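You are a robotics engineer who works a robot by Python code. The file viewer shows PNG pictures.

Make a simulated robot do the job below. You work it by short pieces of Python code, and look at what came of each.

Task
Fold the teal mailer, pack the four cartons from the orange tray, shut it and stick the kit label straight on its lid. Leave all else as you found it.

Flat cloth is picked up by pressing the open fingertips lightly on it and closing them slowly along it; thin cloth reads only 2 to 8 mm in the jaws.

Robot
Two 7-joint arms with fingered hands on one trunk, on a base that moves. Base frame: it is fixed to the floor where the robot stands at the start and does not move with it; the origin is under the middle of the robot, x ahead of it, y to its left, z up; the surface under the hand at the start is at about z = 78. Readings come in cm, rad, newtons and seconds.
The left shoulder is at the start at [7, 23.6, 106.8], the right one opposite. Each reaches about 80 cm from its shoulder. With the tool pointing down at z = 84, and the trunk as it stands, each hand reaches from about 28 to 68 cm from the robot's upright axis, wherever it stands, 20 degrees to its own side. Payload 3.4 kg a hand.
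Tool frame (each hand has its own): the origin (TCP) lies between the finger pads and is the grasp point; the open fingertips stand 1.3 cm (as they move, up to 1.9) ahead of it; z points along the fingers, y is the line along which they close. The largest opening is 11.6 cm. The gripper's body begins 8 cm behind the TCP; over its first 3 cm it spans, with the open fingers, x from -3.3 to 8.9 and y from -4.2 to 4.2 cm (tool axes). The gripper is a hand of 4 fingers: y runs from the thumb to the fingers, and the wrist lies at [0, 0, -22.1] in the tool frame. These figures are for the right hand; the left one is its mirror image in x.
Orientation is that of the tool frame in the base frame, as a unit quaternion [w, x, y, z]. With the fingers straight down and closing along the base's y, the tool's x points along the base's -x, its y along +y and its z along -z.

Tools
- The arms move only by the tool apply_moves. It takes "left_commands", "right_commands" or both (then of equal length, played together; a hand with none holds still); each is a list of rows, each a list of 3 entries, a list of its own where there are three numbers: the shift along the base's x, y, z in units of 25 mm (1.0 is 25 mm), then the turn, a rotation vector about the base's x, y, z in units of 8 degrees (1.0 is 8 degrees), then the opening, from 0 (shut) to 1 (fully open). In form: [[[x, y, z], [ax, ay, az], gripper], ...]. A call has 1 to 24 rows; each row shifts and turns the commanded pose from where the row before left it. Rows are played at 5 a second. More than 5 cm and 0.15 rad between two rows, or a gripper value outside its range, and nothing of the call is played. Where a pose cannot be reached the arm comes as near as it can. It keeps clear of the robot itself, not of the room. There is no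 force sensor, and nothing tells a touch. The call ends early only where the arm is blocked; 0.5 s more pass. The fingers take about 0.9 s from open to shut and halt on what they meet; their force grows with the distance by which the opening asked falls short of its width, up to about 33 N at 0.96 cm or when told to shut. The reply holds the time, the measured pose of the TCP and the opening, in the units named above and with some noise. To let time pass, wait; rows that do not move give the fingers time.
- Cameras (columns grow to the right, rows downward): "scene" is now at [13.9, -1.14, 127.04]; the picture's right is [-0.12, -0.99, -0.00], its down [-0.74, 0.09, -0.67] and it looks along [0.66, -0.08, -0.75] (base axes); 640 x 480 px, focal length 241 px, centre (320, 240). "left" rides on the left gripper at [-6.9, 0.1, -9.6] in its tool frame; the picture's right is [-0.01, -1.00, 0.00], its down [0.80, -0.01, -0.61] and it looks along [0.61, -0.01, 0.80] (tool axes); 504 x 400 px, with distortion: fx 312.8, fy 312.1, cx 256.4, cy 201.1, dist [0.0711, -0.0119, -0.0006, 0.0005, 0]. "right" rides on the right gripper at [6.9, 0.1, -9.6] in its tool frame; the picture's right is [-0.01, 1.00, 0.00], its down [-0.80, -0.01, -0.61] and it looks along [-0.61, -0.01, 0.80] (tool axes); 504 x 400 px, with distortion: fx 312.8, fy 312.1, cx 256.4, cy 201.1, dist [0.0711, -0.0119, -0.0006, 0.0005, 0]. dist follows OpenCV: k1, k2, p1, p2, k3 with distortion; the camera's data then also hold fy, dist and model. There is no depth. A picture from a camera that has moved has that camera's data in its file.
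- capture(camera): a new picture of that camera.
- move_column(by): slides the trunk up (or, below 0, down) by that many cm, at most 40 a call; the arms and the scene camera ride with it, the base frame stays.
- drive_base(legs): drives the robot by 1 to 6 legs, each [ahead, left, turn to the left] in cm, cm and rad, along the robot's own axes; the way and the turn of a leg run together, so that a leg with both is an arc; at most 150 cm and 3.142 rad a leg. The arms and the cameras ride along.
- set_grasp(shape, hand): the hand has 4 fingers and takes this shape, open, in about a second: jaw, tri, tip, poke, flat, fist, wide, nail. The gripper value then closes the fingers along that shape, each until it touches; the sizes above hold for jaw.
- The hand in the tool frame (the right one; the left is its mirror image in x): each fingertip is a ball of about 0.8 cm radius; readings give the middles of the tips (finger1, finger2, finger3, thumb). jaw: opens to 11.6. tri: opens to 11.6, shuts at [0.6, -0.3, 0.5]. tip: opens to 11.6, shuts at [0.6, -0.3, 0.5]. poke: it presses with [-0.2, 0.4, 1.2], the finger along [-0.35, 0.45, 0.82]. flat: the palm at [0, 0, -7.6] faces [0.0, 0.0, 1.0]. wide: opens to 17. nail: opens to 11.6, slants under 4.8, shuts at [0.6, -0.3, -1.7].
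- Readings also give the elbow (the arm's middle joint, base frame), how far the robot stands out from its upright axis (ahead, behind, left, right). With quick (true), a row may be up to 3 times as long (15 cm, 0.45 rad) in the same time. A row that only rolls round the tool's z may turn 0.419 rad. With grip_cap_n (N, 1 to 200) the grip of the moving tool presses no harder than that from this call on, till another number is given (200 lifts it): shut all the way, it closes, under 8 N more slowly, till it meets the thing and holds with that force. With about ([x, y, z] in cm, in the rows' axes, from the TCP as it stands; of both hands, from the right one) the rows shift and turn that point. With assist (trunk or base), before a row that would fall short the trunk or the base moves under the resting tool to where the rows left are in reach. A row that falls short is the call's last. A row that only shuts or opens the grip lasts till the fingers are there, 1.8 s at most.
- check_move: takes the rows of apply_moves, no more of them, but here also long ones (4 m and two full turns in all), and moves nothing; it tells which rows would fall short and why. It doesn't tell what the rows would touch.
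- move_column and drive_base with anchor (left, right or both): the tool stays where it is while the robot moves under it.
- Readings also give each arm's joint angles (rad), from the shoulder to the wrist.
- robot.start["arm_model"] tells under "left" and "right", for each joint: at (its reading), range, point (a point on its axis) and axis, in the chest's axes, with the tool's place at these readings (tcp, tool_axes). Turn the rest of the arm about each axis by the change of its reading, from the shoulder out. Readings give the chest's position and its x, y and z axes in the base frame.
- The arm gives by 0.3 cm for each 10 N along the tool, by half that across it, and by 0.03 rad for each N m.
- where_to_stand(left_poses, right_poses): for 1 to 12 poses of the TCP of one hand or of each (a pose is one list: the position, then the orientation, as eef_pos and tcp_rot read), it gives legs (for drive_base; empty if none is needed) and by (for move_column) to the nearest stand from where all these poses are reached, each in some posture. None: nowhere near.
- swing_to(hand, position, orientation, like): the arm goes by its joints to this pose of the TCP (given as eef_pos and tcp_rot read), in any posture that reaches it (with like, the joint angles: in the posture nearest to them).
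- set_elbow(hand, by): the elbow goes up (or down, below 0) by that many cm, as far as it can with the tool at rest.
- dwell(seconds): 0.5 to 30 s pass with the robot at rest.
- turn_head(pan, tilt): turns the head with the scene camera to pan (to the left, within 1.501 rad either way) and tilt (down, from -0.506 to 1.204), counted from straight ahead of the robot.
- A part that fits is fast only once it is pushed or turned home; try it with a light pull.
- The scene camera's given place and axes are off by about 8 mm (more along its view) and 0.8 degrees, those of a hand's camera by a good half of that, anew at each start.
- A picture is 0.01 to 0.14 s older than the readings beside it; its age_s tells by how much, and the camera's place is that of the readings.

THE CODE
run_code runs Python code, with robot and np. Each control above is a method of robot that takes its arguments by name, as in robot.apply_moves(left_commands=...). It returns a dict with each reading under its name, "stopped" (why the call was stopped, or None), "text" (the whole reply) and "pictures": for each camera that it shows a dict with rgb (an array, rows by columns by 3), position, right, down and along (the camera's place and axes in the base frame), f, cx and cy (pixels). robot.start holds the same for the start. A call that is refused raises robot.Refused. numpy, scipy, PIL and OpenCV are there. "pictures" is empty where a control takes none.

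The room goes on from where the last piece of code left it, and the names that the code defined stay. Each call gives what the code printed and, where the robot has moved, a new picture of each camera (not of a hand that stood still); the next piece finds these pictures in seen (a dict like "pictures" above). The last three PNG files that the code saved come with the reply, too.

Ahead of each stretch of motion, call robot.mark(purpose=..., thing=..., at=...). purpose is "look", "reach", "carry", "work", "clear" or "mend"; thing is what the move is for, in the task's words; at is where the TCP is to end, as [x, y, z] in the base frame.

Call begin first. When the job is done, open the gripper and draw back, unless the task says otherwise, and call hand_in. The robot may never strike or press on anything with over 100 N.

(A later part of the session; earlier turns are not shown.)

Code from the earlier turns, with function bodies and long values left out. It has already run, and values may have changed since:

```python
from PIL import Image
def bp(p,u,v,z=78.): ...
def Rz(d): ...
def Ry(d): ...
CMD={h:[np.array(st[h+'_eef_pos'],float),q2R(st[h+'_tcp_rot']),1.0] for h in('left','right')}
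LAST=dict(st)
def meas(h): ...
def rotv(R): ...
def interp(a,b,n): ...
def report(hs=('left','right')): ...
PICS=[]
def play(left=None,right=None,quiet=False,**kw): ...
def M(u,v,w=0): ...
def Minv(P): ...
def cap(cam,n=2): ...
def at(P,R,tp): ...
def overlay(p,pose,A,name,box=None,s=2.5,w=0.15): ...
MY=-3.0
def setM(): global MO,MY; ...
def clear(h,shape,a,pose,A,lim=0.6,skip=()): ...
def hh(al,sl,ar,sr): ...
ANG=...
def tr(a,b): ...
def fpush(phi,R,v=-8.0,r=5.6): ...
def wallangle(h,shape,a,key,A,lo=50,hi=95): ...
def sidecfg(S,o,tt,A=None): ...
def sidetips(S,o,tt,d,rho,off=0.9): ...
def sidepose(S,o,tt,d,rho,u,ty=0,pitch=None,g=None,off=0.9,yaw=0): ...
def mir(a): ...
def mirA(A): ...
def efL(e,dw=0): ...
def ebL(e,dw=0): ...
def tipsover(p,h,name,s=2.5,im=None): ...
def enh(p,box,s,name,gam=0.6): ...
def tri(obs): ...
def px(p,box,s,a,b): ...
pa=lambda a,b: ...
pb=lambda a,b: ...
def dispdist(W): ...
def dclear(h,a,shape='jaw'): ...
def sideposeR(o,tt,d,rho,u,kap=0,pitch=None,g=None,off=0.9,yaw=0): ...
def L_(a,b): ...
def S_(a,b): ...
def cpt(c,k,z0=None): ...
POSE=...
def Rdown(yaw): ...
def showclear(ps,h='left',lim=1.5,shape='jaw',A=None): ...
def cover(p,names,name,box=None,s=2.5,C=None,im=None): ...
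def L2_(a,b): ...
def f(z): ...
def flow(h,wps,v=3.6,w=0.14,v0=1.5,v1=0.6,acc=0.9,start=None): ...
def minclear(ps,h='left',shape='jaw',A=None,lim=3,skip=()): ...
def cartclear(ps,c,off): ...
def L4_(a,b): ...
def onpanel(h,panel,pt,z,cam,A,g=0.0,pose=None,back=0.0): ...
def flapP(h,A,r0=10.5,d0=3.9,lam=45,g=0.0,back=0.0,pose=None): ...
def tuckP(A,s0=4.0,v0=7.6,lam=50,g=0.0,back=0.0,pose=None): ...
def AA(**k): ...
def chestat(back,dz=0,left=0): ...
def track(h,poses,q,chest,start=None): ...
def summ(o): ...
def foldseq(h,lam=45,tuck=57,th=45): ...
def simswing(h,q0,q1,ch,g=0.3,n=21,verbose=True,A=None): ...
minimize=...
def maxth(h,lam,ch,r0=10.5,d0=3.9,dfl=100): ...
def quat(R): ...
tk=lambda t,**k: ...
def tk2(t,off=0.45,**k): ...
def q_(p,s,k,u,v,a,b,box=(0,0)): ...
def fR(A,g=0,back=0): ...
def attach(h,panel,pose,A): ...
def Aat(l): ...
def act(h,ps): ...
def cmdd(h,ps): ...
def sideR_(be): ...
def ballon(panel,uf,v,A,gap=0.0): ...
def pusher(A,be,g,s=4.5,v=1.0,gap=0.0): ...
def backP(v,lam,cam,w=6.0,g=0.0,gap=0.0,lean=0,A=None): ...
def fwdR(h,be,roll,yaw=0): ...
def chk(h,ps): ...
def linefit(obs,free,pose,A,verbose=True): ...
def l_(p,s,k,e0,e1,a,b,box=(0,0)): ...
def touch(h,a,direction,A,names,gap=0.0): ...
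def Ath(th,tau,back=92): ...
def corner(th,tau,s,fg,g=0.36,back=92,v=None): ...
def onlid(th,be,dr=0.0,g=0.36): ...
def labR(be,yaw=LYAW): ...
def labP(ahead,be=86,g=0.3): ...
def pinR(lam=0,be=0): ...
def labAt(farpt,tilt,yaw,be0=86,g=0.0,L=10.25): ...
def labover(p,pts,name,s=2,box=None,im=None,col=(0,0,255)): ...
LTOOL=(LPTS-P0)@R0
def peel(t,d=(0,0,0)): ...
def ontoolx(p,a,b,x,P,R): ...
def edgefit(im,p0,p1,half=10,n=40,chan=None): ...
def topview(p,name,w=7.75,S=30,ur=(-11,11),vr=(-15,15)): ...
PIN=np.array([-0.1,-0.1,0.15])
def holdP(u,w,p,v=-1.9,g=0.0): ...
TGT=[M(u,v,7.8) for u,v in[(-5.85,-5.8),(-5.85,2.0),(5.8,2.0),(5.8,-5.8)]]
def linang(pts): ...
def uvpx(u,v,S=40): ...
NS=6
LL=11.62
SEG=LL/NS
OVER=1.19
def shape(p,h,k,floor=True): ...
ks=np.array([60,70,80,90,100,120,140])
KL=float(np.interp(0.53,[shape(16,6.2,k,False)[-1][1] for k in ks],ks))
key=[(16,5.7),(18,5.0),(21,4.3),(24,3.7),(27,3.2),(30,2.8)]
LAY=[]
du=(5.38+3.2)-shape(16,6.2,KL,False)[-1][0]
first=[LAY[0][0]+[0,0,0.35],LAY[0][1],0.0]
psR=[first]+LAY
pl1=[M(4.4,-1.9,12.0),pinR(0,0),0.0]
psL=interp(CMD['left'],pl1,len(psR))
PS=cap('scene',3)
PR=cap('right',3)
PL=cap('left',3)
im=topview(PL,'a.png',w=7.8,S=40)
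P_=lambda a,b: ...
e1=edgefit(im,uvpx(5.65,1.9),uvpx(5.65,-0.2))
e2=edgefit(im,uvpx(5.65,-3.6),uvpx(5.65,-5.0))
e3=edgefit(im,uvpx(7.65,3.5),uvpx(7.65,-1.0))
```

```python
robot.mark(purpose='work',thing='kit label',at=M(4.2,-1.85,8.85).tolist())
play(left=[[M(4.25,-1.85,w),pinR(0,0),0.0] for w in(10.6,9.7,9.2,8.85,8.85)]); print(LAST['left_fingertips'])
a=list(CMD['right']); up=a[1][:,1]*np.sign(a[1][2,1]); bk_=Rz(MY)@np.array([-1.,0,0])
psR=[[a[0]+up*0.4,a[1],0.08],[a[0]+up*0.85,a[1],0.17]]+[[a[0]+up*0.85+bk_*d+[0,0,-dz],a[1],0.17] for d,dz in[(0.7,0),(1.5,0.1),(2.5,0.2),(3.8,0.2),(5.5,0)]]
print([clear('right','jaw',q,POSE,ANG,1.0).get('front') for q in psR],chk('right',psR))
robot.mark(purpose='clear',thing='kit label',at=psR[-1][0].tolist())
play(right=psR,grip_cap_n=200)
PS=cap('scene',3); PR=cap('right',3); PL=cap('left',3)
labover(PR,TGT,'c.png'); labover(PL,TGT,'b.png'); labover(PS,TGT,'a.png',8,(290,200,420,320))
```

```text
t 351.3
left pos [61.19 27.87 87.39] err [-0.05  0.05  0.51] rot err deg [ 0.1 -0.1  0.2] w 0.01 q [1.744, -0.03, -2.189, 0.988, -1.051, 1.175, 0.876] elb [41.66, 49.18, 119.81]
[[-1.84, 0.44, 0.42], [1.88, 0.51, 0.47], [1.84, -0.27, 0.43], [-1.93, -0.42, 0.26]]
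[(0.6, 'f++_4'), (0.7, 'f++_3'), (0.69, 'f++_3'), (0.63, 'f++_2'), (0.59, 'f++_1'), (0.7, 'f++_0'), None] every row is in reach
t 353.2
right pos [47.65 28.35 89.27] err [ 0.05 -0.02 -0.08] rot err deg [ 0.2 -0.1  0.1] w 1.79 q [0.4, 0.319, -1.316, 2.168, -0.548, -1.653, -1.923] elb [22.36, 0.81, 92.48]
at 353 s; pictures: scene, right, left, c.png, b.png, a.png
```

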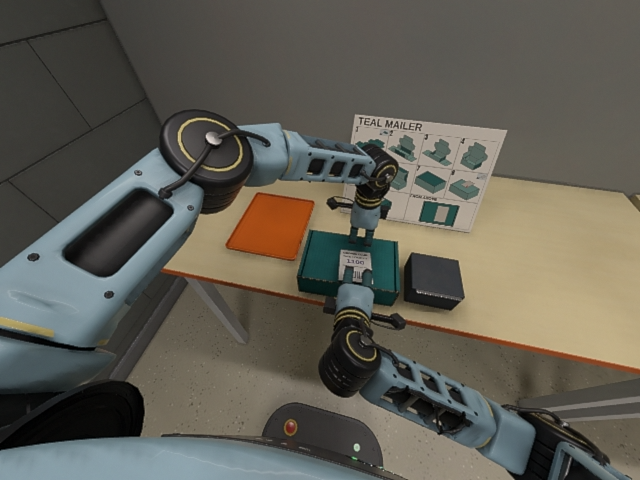

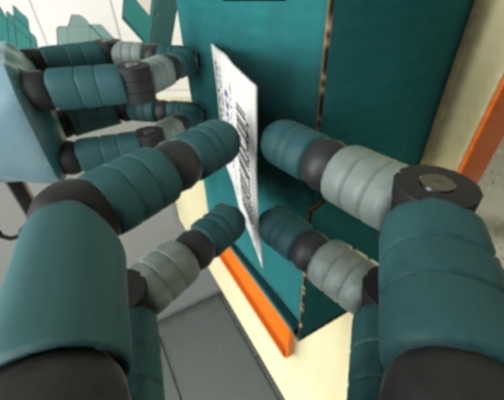

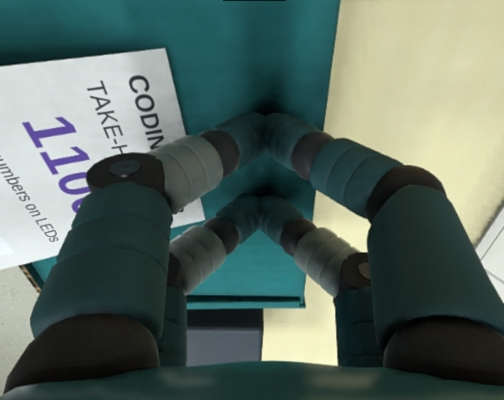

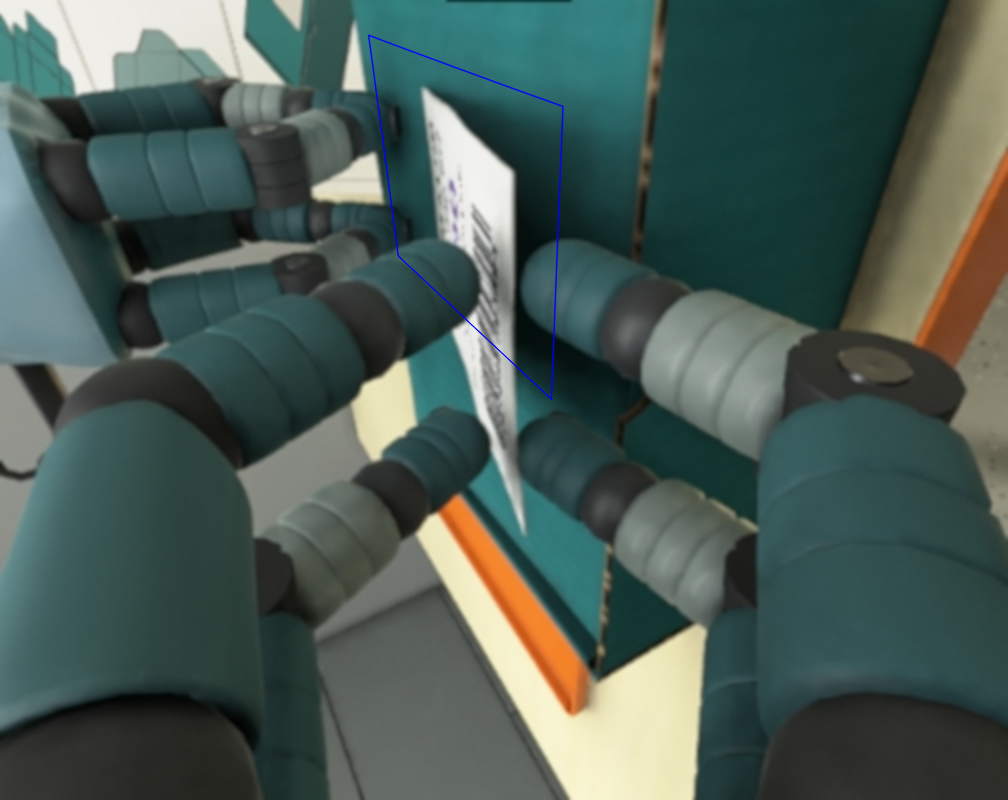

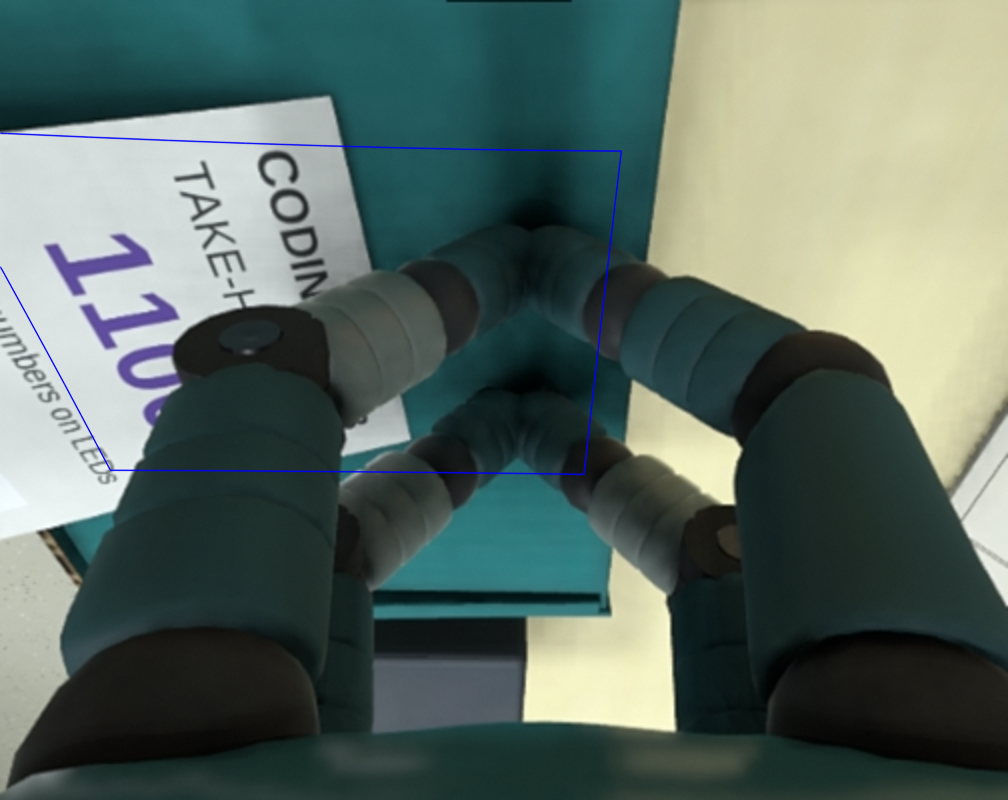

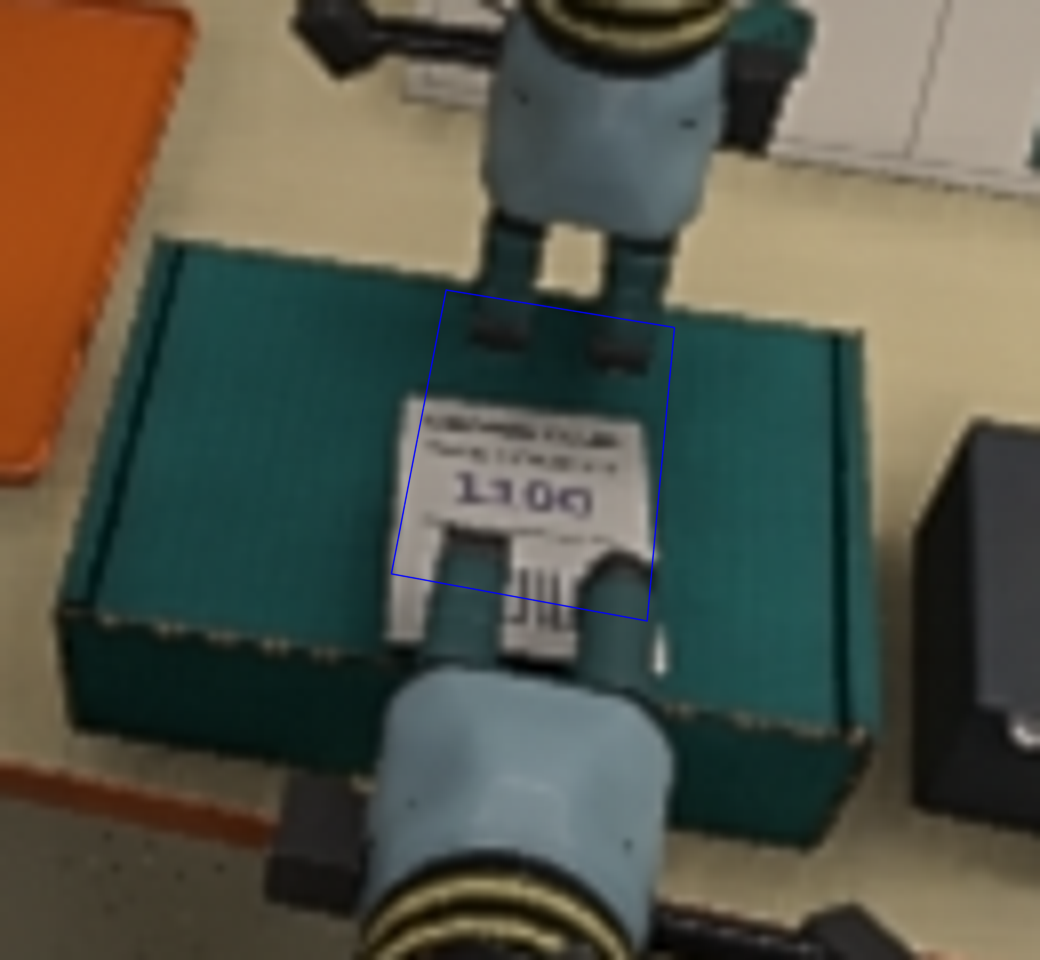

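```python
PS=cap('scene',4); PR=cap('right',4); PL=cap('left',4)
report()
enh(PS,(180,170,460,380),4,'s.png',0.8)
enh(PR,(0,0,504,400),2,'r.png',0.8)
enh(PL,(0,0,504,400),2,'l.png',0.8)
print(POSE,PIN,LTOOL,SEG,NS,OVER,KL)
print(LAST.keys())
print(LAST['right_fingertips'] if 'right_fingertips' in LAST else None)
```

```text
left pos [61.23 27.93 87.09] err [-0.01  0.11  0.21] rot err deg [-0.2  0.   0.1] w 0.01 q [1.74, -0.03, -2.187, 0.981, -1.051, 1.175, 0.871] elb [41.91, 49.18, 119.81]
right pos [47.65 28.35 89.27] err [ 0.05 -0.02 -0.08] rot err deg [ 0.2 -0.1  0.1] w 1.79 q [0.4, 0.319, -1.316, 2.168, -0.548, -1.653, -1.923] elb [22.36, 0.81, 92.48]
[57.1  29.9  78.03 -3.15  0.    0.  ] [-0.1  -0.1   0.15] [[ 3.817 -0.111 -1.035]
 [-4.005 -0.106 -1.039]
 [-4.087 -0.915 10.653]
 [ 3.714 -0.923 10.686]] 1.9366666666666665 6 1.19 112.4945708131036
dict_keys(['stopped', 'text', 't', 'left_eef_pos', 'left_tcp_rot', 'left_gripper_width', 'left_shape', 'left_fingertips', 'left_joint angles', 'left_elbow', 'right_eef_pos', 'right_tcp_rot', 'right_gripper_width', 'right_shape', 'right_fingertips', 'right_joint angles', 'right_elbow', 'trunk travel left (down, up)', 'robot x, y, heading', 'stands out', 'chest position', 'chest axes', 'head pan, tilt', 'pictures', 'arm_model', "left joints allow a turn about the tool's z of", "right joints allow a turn about the tool's z of", 'right hand out of reach, approached as far as the arm can'])
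[[1.9, 0.96, 0.24], [-1.89, 0.79, 0.06], [-1.99, -1.2, 0.31], [1.92, -1.3, 0.21]]
at 353 s; pictures: s.png, r.png, l.png
```

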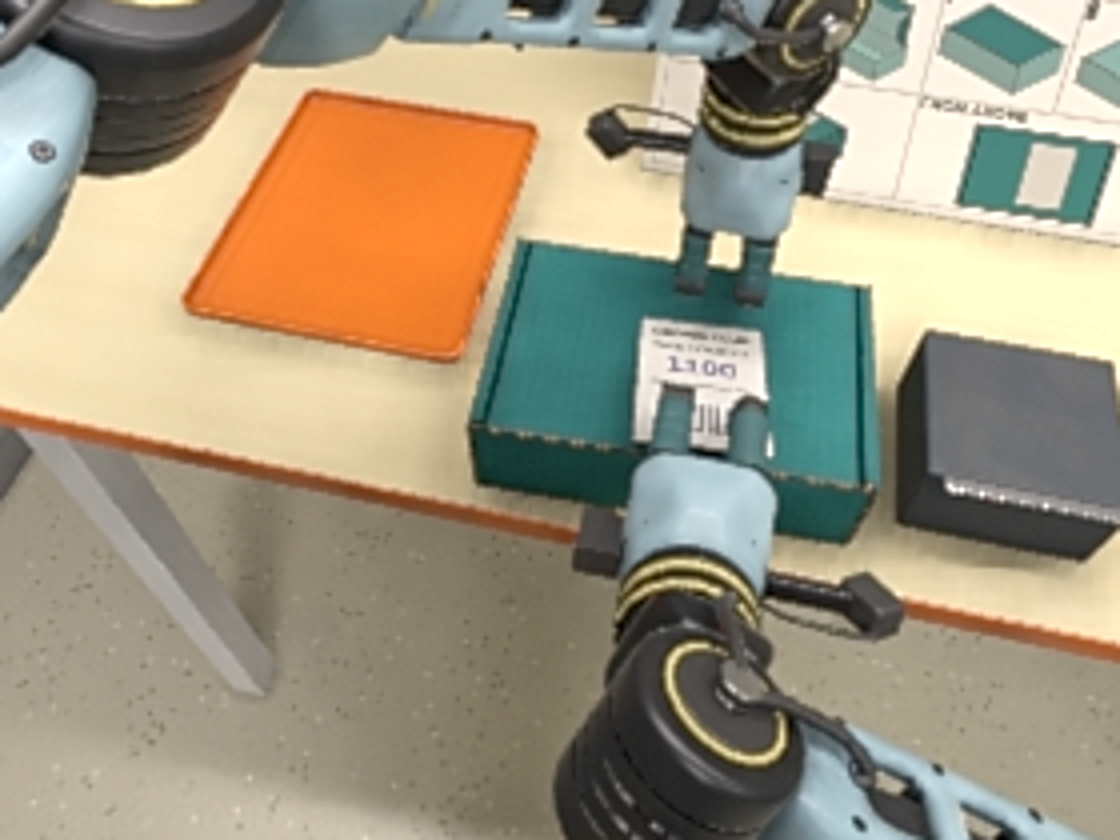

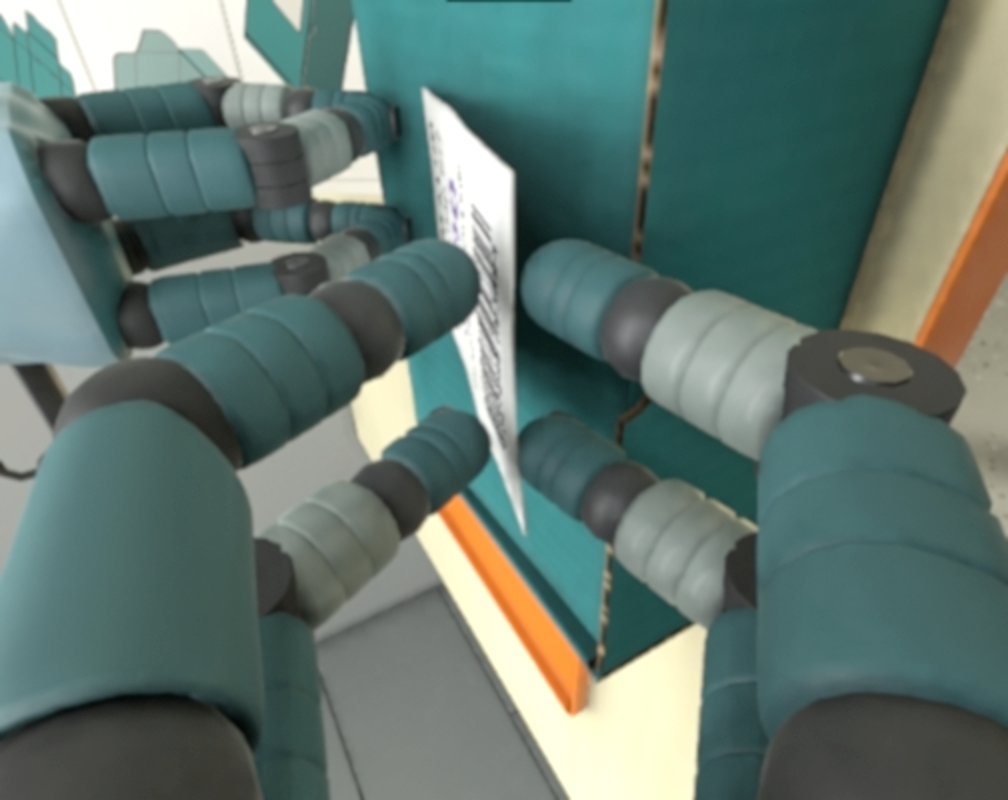

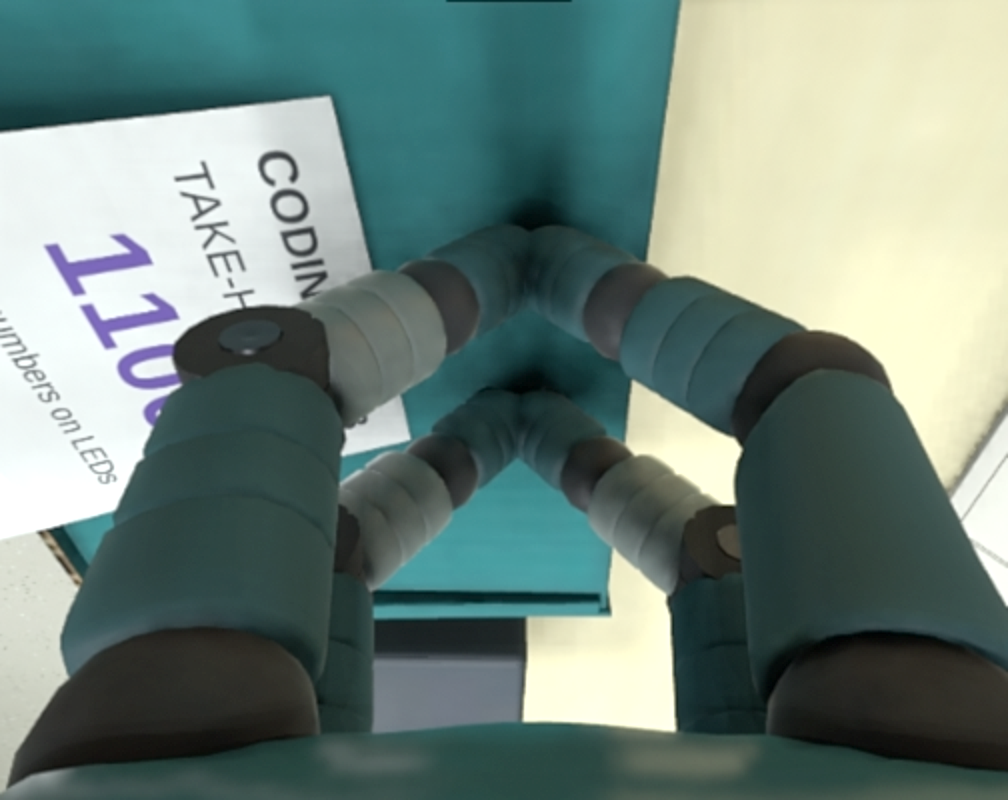

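```python
r=robot.capture(camera='right')
print({k:v for k,v in r.items() if k not in('pictures','arm_model','text')})
import linecache
ks=[k for k in linecache.cache.keys() if not k.startswith('/usr') and 'site-packages' not in k]
print(len(ks),ks[-8:])
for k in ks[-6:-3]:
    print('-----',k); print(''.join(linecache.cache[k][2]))
```

```text
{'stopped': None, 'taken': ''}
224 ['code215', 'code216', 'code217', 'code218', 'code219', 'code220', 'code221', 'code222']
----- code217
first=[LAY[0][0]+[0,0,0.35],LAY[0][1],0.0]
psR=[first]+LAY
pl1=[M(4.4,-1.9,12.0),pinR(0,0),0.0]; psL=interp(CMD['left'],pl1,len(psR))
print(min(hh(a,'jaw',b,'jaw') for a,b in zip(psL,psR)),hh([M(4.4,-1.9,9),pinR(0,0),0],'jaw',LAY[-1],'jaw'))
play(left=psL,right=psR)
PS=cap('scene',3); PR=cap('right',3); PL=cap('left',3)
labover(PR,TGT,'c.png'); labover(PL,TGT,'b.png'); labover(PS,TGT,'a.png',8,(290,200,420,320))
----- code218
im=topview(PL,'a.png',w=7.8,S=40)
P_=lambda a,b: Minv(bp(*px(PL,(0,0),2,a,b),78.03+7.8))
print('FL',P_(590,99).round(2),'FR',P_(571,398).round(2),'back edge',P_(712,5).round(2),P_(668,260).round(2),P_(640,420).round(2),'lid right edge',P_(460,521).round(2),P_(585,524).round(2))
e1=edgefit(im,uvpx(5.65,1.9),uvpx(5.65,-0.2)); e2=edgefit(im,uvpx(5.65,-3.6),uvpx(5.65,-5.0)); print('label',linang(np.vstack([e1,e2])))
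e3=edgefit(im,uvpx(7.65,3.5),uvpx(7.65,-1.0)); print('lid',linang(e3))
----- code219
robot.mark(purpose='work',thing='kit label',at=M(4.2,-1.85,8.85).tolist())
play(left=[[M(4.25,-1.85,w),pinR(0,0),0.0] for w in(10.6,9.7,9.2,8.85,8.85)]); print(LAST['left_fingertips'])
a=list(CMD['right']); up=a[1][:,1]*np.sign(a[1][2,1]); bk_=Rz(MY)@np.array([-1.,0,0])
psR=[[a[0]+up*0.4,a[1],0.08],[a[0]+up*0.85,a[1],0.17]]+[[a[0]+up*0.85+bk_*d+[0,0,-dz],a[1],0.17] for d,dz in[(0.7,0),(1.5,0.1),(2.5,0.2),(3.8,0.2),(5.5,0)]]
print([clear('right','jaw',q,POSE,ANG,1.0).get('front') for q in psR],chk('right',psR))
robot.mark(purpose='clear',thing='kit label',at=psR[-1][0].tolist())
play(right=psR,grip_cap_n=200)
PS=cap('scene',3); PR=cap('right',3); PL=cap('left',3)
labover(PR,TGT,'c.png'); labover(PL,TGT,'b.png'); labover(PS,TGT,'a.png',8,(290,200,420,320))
at 353 s; pictures: none, as the robot has not moved
```

```python
print(LAST['left_fingertips'],LAST['right_fingertips'])
ims=[]
for i in range(-12,0):
    print(i,list(PICS[i].keys()),[np.round(PICS[i][k]['position'],1) for k in PICS[i] if k=='right'])
rs=[p['right']['rgb'] for p in PICS if 'right' in p][-8:]
print(len(rs))
crop=lambda a: np.array(Image.fromarray(a).crop((130,60,400,320)).resize((405,390),Image.BICUBIC))
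Image.fromarray(np.vstack([np.hstack([crop(a) for a in rs[:4]]),np.hstack([crop(a) for a in rs[4:]])])).save('a.png')
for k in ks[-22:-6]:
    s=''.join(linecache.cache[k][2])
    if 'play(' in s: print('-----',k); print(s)
```

```text
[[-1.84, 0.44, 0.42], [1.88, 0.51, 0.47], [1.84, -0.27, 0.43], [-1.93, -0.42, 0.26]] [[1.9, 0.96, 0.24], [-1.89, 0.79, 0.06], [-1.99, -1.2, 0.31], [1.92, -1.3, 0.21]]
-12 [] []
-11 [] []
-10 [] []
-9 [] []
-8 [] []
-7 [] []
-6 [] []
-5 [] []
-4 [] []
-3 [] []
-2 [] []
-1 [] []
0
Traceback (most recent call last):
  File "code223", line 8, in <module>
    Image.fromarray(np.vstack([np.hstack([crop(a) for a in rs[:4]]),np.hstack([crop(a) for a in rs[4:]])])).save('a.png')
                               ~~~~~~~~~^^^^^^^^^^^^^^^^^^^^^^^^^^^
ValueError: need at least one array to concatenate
at 353 s; pictures: none, as the robot has not moved
```

```python
print(ANG)
P1=POSE.copy(); P1[0]-=1.8; P1[3]=-2.0
overlay(PS,P1,ANG,'a.png',(280,215,420,325),8); overlay(PR,P1,ANG,'c.png',None,2); overlay(PL,P1,ANG,'b.png',None,2)
```

```text
{'front': 89.5, 'back': 90.7, 'lid': 90, 'tuck': 88, 'efL': 88, 'efR': 88, 'ebL': 88, 'ebR': 88, 'oL': 88.5, 'oR': 88.5, 'sL': 88, 'sR': 88, 'iL': 90, 'iR': 90, 'dL': 88.5, 'dR': 88.5}
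at 353 s; pictures: a.png, c.png, b.png
```

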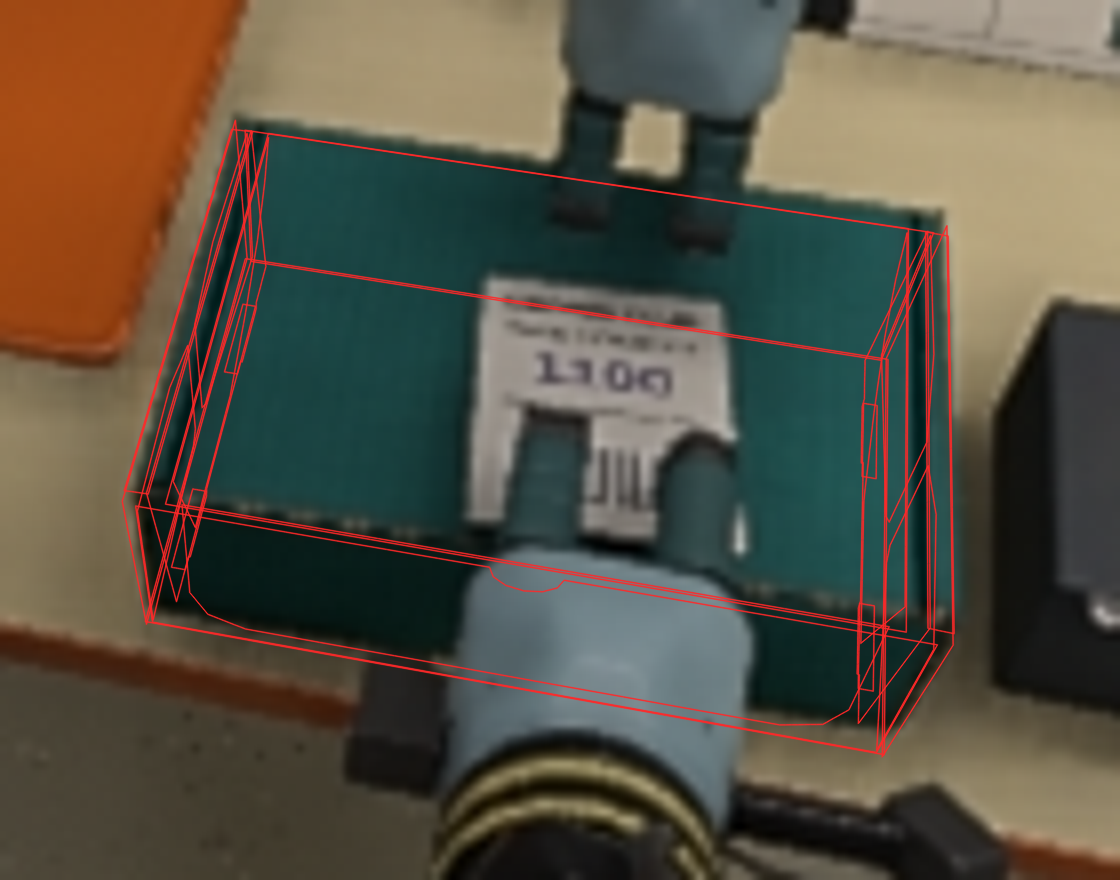

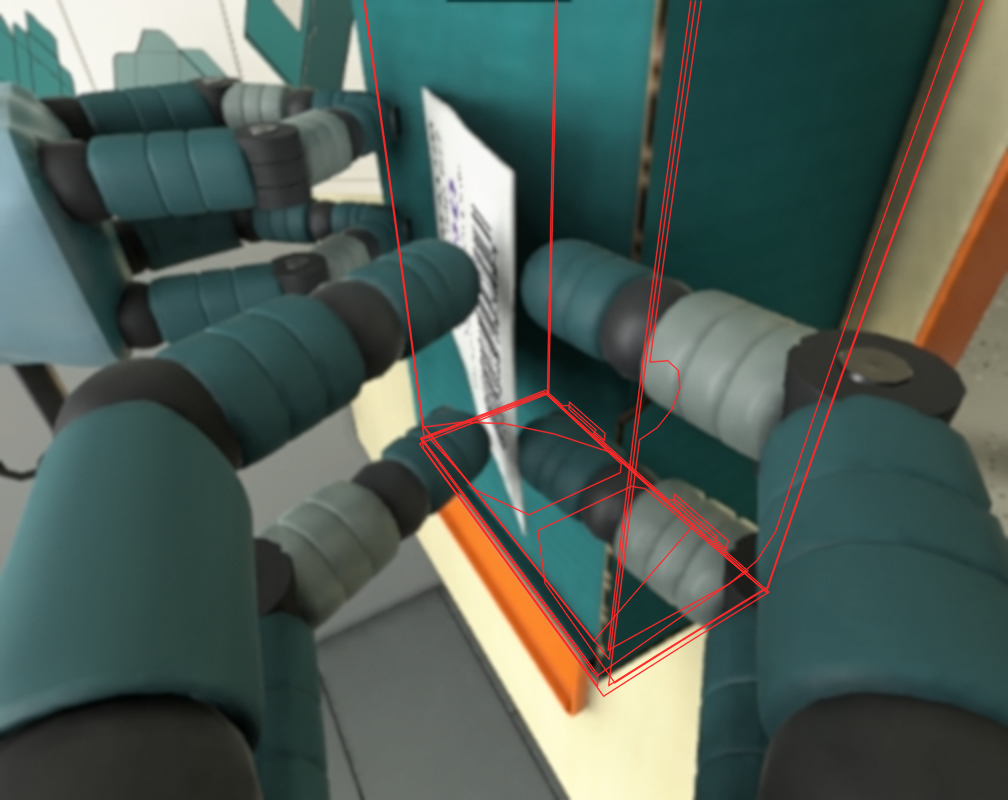

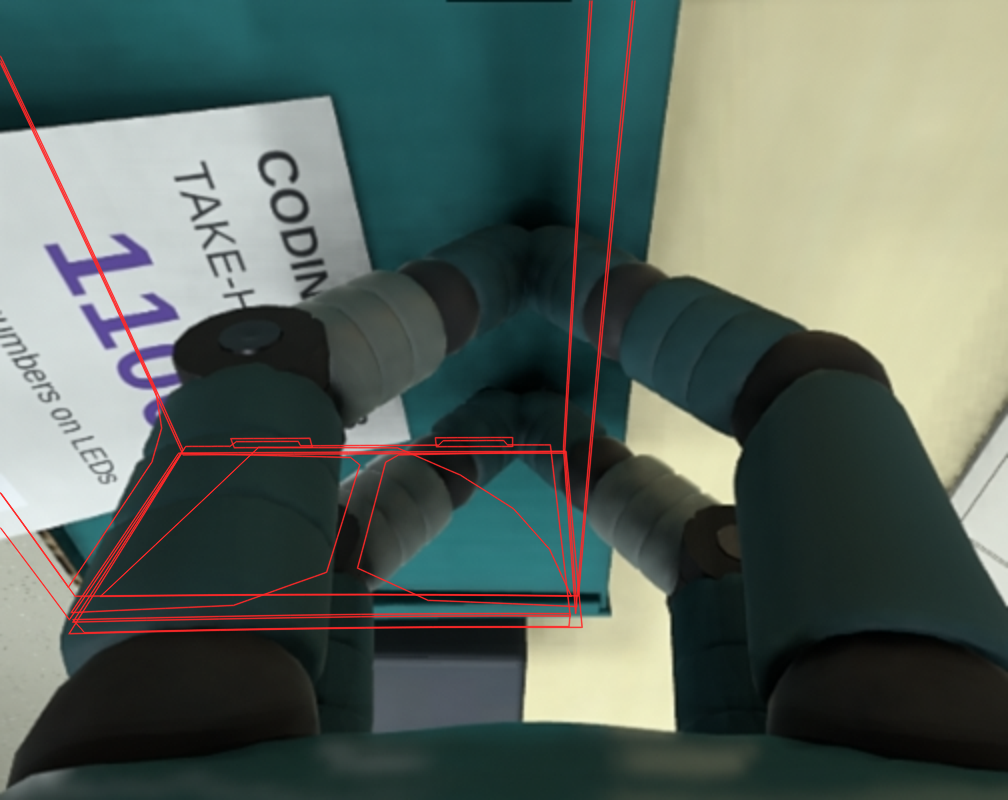

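```python
Z=78.03+7.8
for nm,p,pts in[('L back',PL,[(680,3),(662,150),(648,258),(627,440),(610,590)]),('L right',PL,[(380,618),(608,615)]),('R back',PR,[(353,5),(368,85),(414,400)]),('R front crease',PR,[(656,20),(637,240),(607,560),(597,660)]),('R left',PR,[(460,497),(592,678)])]:
    Q=np.array([bp(*px(p,(0,0),2,a,b),Z) for a,b in pts]); print(nm,Q[:,:2].round(2).tolist(),linang(Q[:,:2]))
B=(280,215)
Q=np.array([bp(*px(PS,B,8,a,b),Z) for a,b in[(238,119),(945,212),(948,612),(130,495)]]); print('scene',Q[:,:2].round(2).tolist())
# label corners
print('FL',tri([px(PL,(0,0),2,331,96)]+[px(PS,B,8,486,276)]), bp(*px(PL,(0,0),2,331,96),Z+0.1))
print('FR',tri([px(PL,(0,0),2,409,441),px(PR,(0,0),2,423,87),px(PS,B,8,724,302)]))
print('NR',tri([px(PR,(0,0),2,514,171),px(PS,B,8,748,552)]))
print('NL',tri([px(PR,(0,0),2,526,536),px(PS,B,8,466,520)]))
P,R=meas('right')
for q in [tri([px(PR,(0,0),2,514,171),px(PS,B,8,748,552)])[0],tri([px(PR,(0,0),2,526,536),px(PS,B,8,466,520)])[0]]: print(((q-P)@R).round(2))
```

```text
L back [[63.74, 33.64], [63.71, 31.55], [63.66, 29.56], [63.58, 24.88], [63.47, 19.01]] (88.93, array([63.6, 27.7]))
L right [[56.43, 17.87], [63.46, 17.76]] (-0.91, array([59.9, 17.8]))
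R back [[63.64, 23.01], [63.4, 25.35], [63.79, 39.35]] (89.1, array([63.6, 29.2]))
R front crease [[48.23, 22.83], [48.21, 26.54], [48.41, 36.25], [48.59, 41.34]] (88.86, array([48.4, 31.7]))
R left [[59.19, 42.28], [48.8, 42.67]] (-2.14, array([54. , 42.5]))
scene [[63.71, 41.76], [63.38, 17.4], [48.22, 18.01], [48.29, 42.21]]
FL (array([58.184, 32.536, 85.845]), [[1.0, 2.8], [-0.3, 0.0]]) [58.194 32.636 85.93 ]
FR (array([58.351, 24.836, 85.797]), [[1.0, 2.9], [0.6, -0.6], [-0.6, 0.1]])
NR (array([47.223, 24.384, 89.263]), [[-1.4, -2.0], [-0.3, 0.2]])
NL (array([47.045, 32.099, 89.302]), [[0.4, 0.3], [0.1, -0.1]])
[ 3.98  0.1  -0.18]
[-3.71  0.39 -0.72]
at 353 s; pictures: none, as the robot has not moved
```

```python
POSE[:]=[56.0,30.05,78.03,-1.1,0,0]; setM()
TGT=[M(u,v,7.8) for u,v in[(-5.85,-5.8),(-5.85,2.0),(5.78,2.0),(5.78,-5.8)]]
PIN=np.array([0.05,-0.1,0.74]); DQ=4.0
def holdP(u,w,p,v=-1.9,g=0.0,dy=0.0):
    "label's centre line, 1.19 from its near edge, at (u,v,w); label pitched p below level"
    R=Rz(MY+3.38+dy)@labR(90-p)@Ry(DQ); return [at(M(u,v,w),R,PIN),R,g]
P,R=meas('right'); print('pin now',Minv(P+R@PIN).round(2),'far edge',Minv([58.19,32.6,85.85]).round(2),Minv([58.35,24.84,85.85]).round(2))
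print('turn needed',np.degrees(rotv(holdP(0,0,30)[1]@R.T)).round(2))
for p,h in[(30,3.1),(27,3.6),(24,4.3),(20,5.1),(16,5.8),(16,6.6),(30,2.8),(30,2.4),(33,2.3),(35,2.2)]:
    n=shape(p,h,KL); print(p,h,n.round(2).tolist())
print(Minv(CMD['left'][0]).round(2))
overlay(PL,POSE,ANG,'b.png',None,2); overlay(PR,POSE,ANG,'c.png',None,2)
```

```text
pin now [-7.63 -1.93 10.96] far edge [2.14 2.59 7.82] [ 2.45 -5.16  7.82]
turn needed [-2.15  0.22 -1.5 ]
30 3.1 [[0.0, 3.1], [0.65, 2.73], [2.39, 1.88], [4.2, 1.19], [6.06, 0.66], [7.96, 0.28], [9.88, -0.0]]
27 3.6 [[0.0, 3.6], [0.67, 3.26], [2.41, 2.42], [4.19, 1.66], [6.02, 1.01], [7.88, 0.47], [9.75, -0.0]]
24 4.3 [[0.0, 4.3], [0.68, 4.0], [2.42, 3.14], [4.16, 2.29], [5.91, 1.47], [7.7, 0.71], [9.5, -0.0]]
20 5.1 [[0.0, 5.1], [0.7, 4.84], [2.43, 3.98], [4.11, 3.01], [5.77, 2.0], [7.42, 1.0], [9.08, -0.0]]
16 5.8 [[0.0, 5.8], [0.72, 5.59], [2.45, 4.73], [4.08, 3.68], [5.64, 2.53], [7.17, 1.34], [8.68, 0.14]]
16 6.6 [[0.0, 6.6], [0.72, 6.39], [2.45, 5.53], [4.08, 4.48], [5.64, 3.33], [7.17, 2.14], [8.68, 0.94]]
30 2.8 [[0.0, 2.8], [0.65, 2.43], [2.4, 1.6], [4.23, 0.96], [6.11, 0.5], [8.02, 0.2], [9.95, -0.0]]
30 2.4 [[0.0, 2.4], [0.65, 2.03], [2.41, 1.24], [4.26, 0.65], [6.16, 0.28], [8.09, 0.09], [10.02, -0.0]]
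33 2.3 [[0.0, 2.3], [0.63, 1.89], [2.38, 1.06], [4.22, 0.48], [6.13, 0.15], [8.06, 0.01], [10.0, -0.0]]
35 2.2 [[0.0, 2.2], [0.61, 1.77], [2.36, 0.93], [4.21, 0.38], [6.13, 0.09], [8.06, -0.0], [10.0, -0.0]]
[ 5.28 -2.13  8.85]
at 353 s; pictures: b.png, c.png
```

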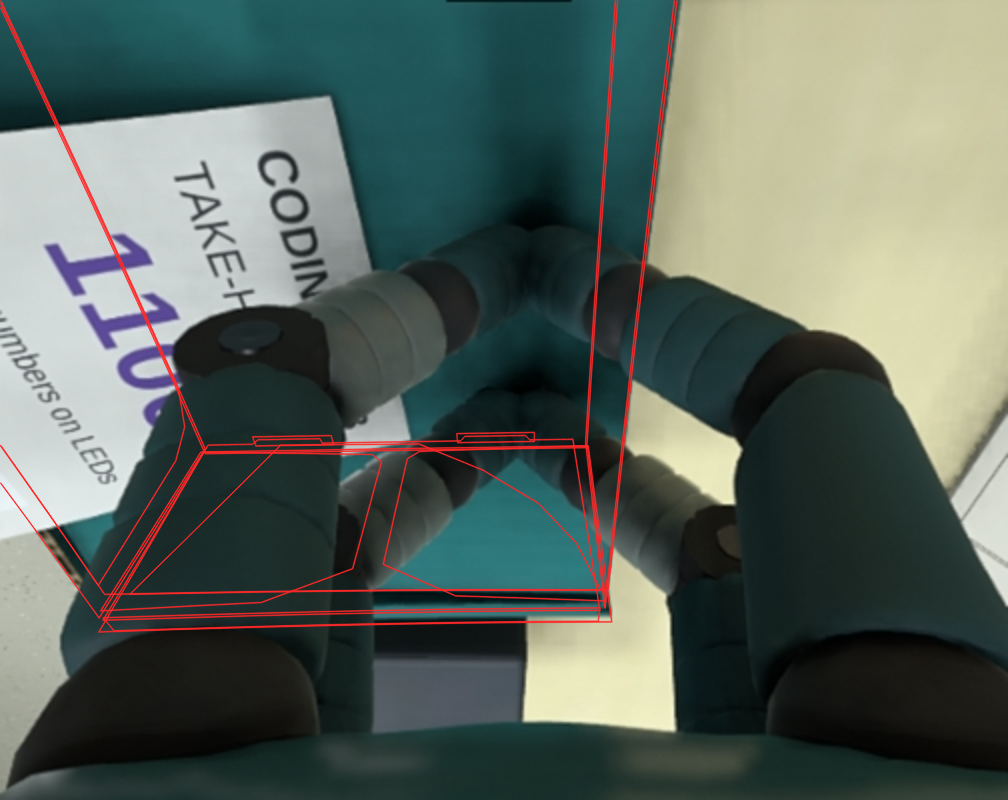

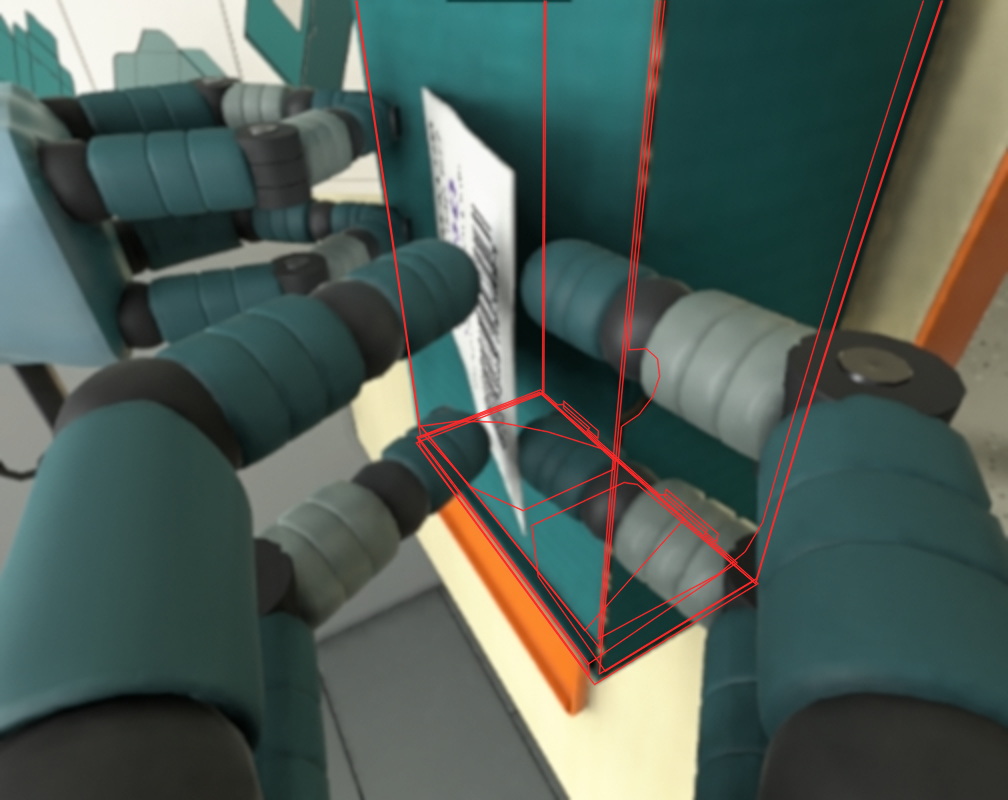

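```python
DQ=4.6
a=list(CMD['right'])
upR=[holdP(-7.45,7.8+3.7,27,dy=2.0),holdP(-7.2,7.8+4.3,24,dy=1.6),holdP(-6.85,7.8+5.0,20.5,dy=1.2)]
psR=[[a[0],a[1],0.0]]*3+upR
hovL=[M(4.6,-1.9,15.5),pinR(0,0),0.0]
psL=[[M(5.28,-2.13,w),pinR(0,0),0.0] for w in(9.6,10.8)]+interp([M(5.28,-2.13,10.8),pinR(0,0),0.0],hovL,4)
print(min(hh(l,'jaw',r,'jaw') for l,r in zip(psL,psR)),chk('right',psR),chk('left',psL))
robot.mark(purpose='mend',thing='kit label',at=upR[-1][0].tolist())
play(left=psL,right=psR,grip_cap_n=15); print(LAST['right_fingertips'],LAST['left_fingertips'])
PS=cap('scene',3); PR=cap('right',3); PL=cap('left',3)
labover(PR,TGT,'c.png'); labover(PL,TGT,'b.png'); labover(PS,TGT,'a.png',8,(290,200,420,320))
```

```text
(7.2, 'f-+_5', 'f--_0') every row is in reach every row is in reach
t 354.9
left pos [60.58 28.13 93.57] err [0.02 0.07 0.04] rot err deg [-0.2  0.  -0.4] w 0.01 q [1.897, 0.014, -2.168, 1.089, -0.979, 1.241, 0.923] elb [41.34, 50.76, 124.11]
right pos [48.45 28.41 90.84] err [ 0.06  0.02 -0.15] rot err deg [-0.2  0.1 -0.1] w 0.18 q [0.445, 0.312, -1.401, 2.121, -0.71, -1.655, -1.873] elb [23.33, 0.86, 92.75]
[[1.91, 0.5, 0.4], [-1.91, 1.11, 0.32], [-1.93, 0.06, 0.19], [1.89, -0.56, 0.35]] [[-1.9, 0.46, 0.41], [1.83, 0.6, 0.43], [1.88, -0.46, 0.43], [-1.93, -0.48, 0.44]]
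at 355 s; pictures: scene, right, left, c.png, b.png, a.png
```

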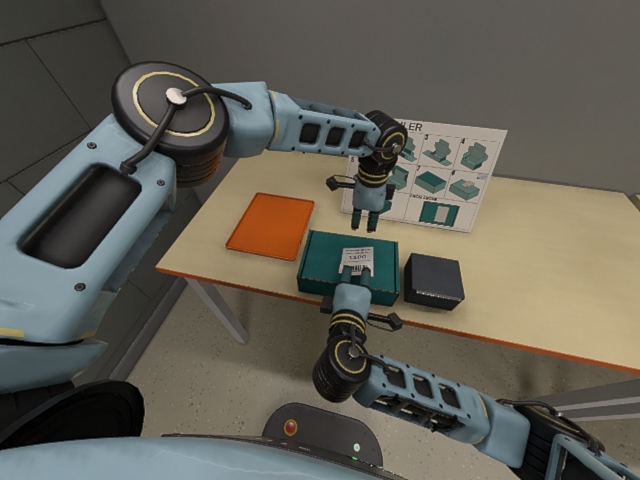

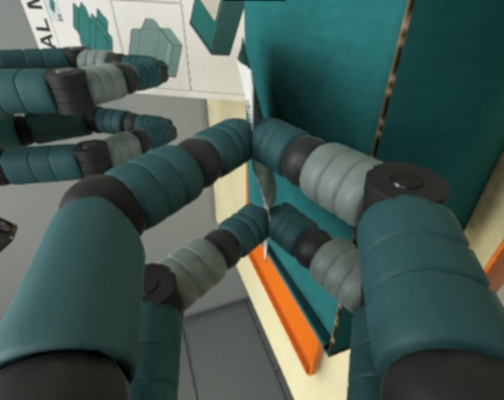

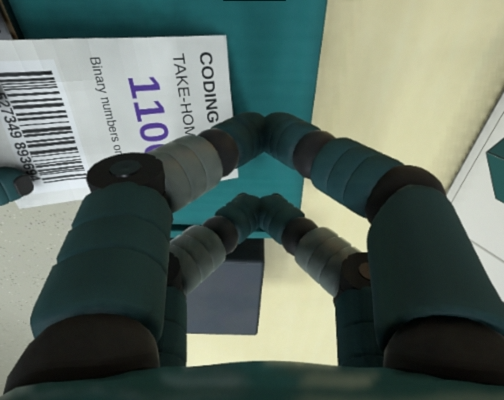

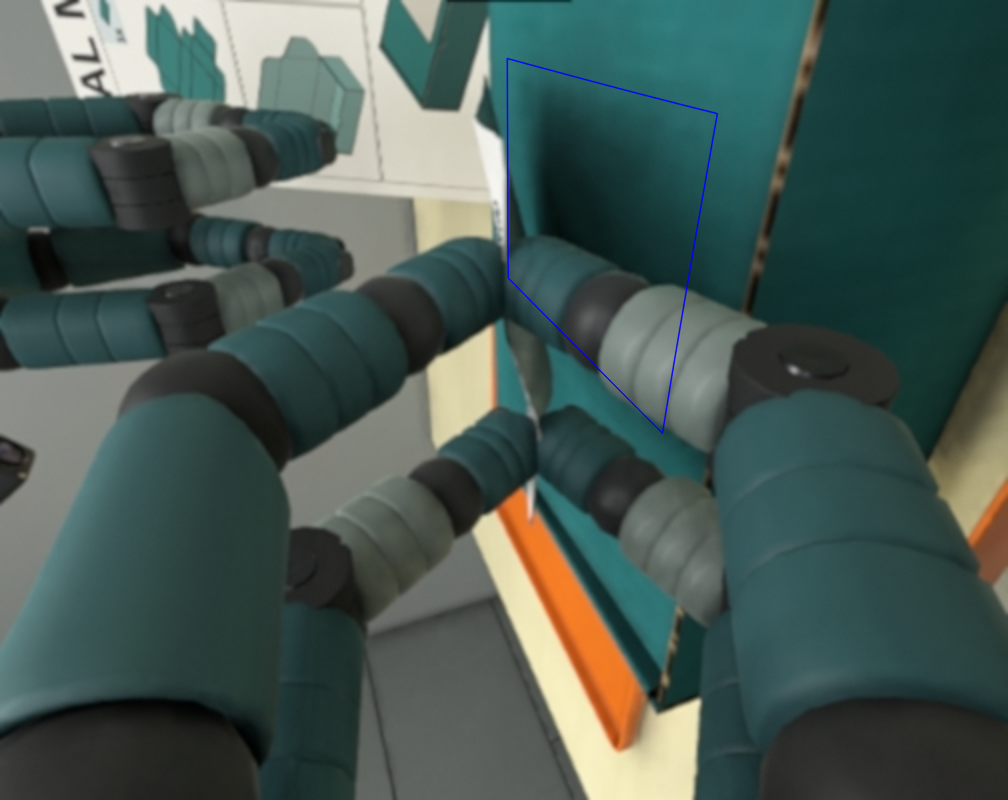

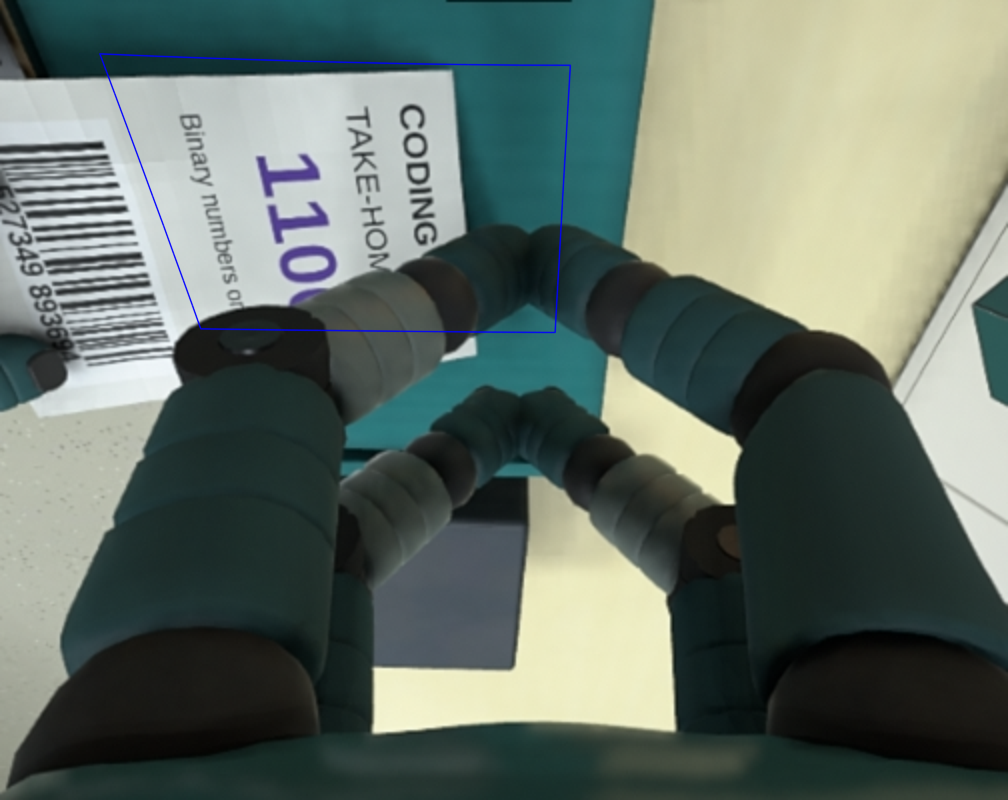

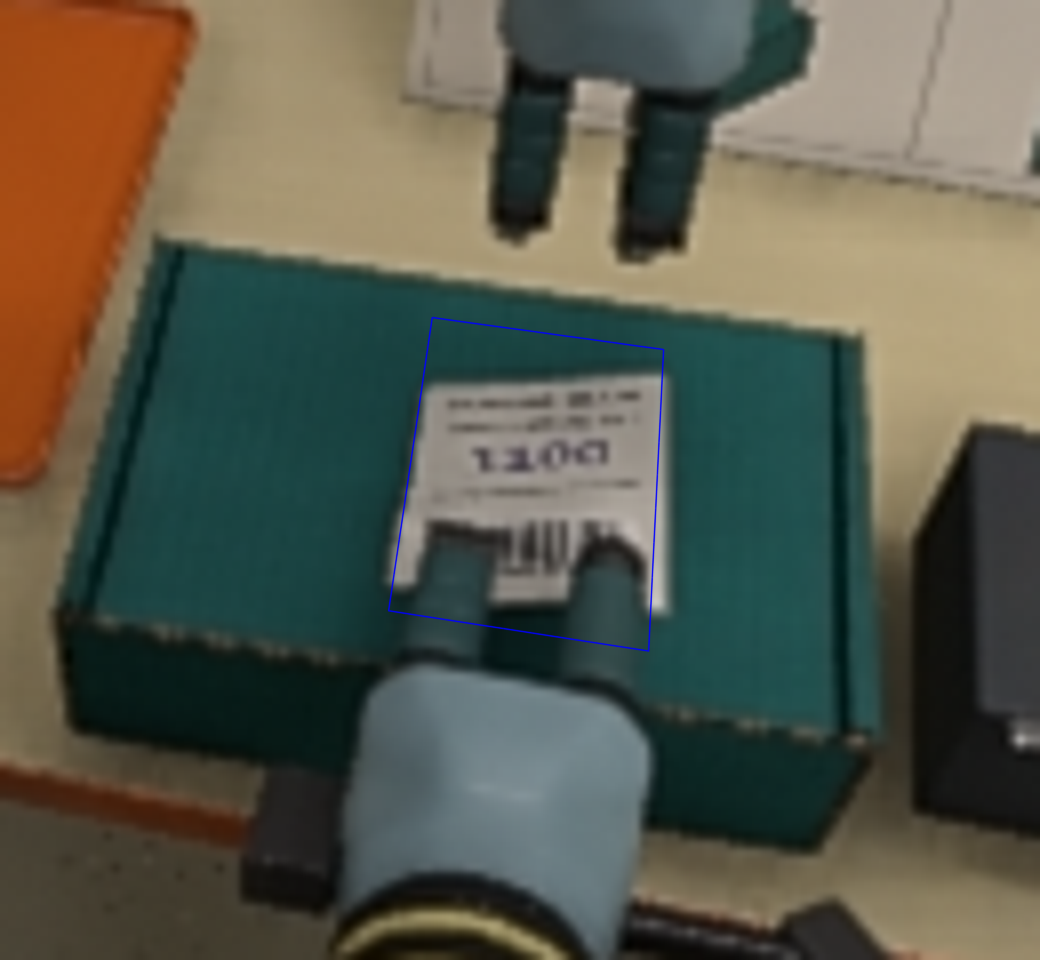

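```python
B=(290,200)
C={'FL':tri([px(PL,(0,0),2,452,70),px(PS,B,8,428,385)]),
'FR':tri([px(PL,(0,0),2,476,355),px(PS,B,8,668,373),px(PR,(0,0),2,477,122)]),
'NR':tri([px(PL,(0,0),2,43,417),px(PS,B,8,668,613)]),
'NL':tri([px(PR,(0,0),2,530,522),px(PS,B,8,388,582)])}
P,R=meas('right')
for k,(X,e) in C.items(): print(k,Minv(X).round(2),((X-P)@R).round(2),e)
enh(PR,(200,20,340,300),3.5,'c.png',0.8); enh(PL,(0,0,300,240),3.5,'b.png',1.5)
```

```text
FL [2.81 1.83 7.86] [-4.36  0.97 11.15] [[0.2, 1.0], [-0.2, 0.0]]
FR [ 3.07 -5.12  9.98] [ 2.63 -1.04 11.1 ] [[-3.8, -2.7], [-2.2, -0.4], [-2.9, -13.2]]
NR [-7.66 -5.52 12.88] [3.74 0.02 0.08] [[0.6, 1.0], [-0.2, 0.1]]
NL [-7.67  2.05 12.37] [-3.83  0.43 -0.24] [[0.3, 0.3], [0.1, -0.1]]
at 355 s; pictures: c.png, b.png
```

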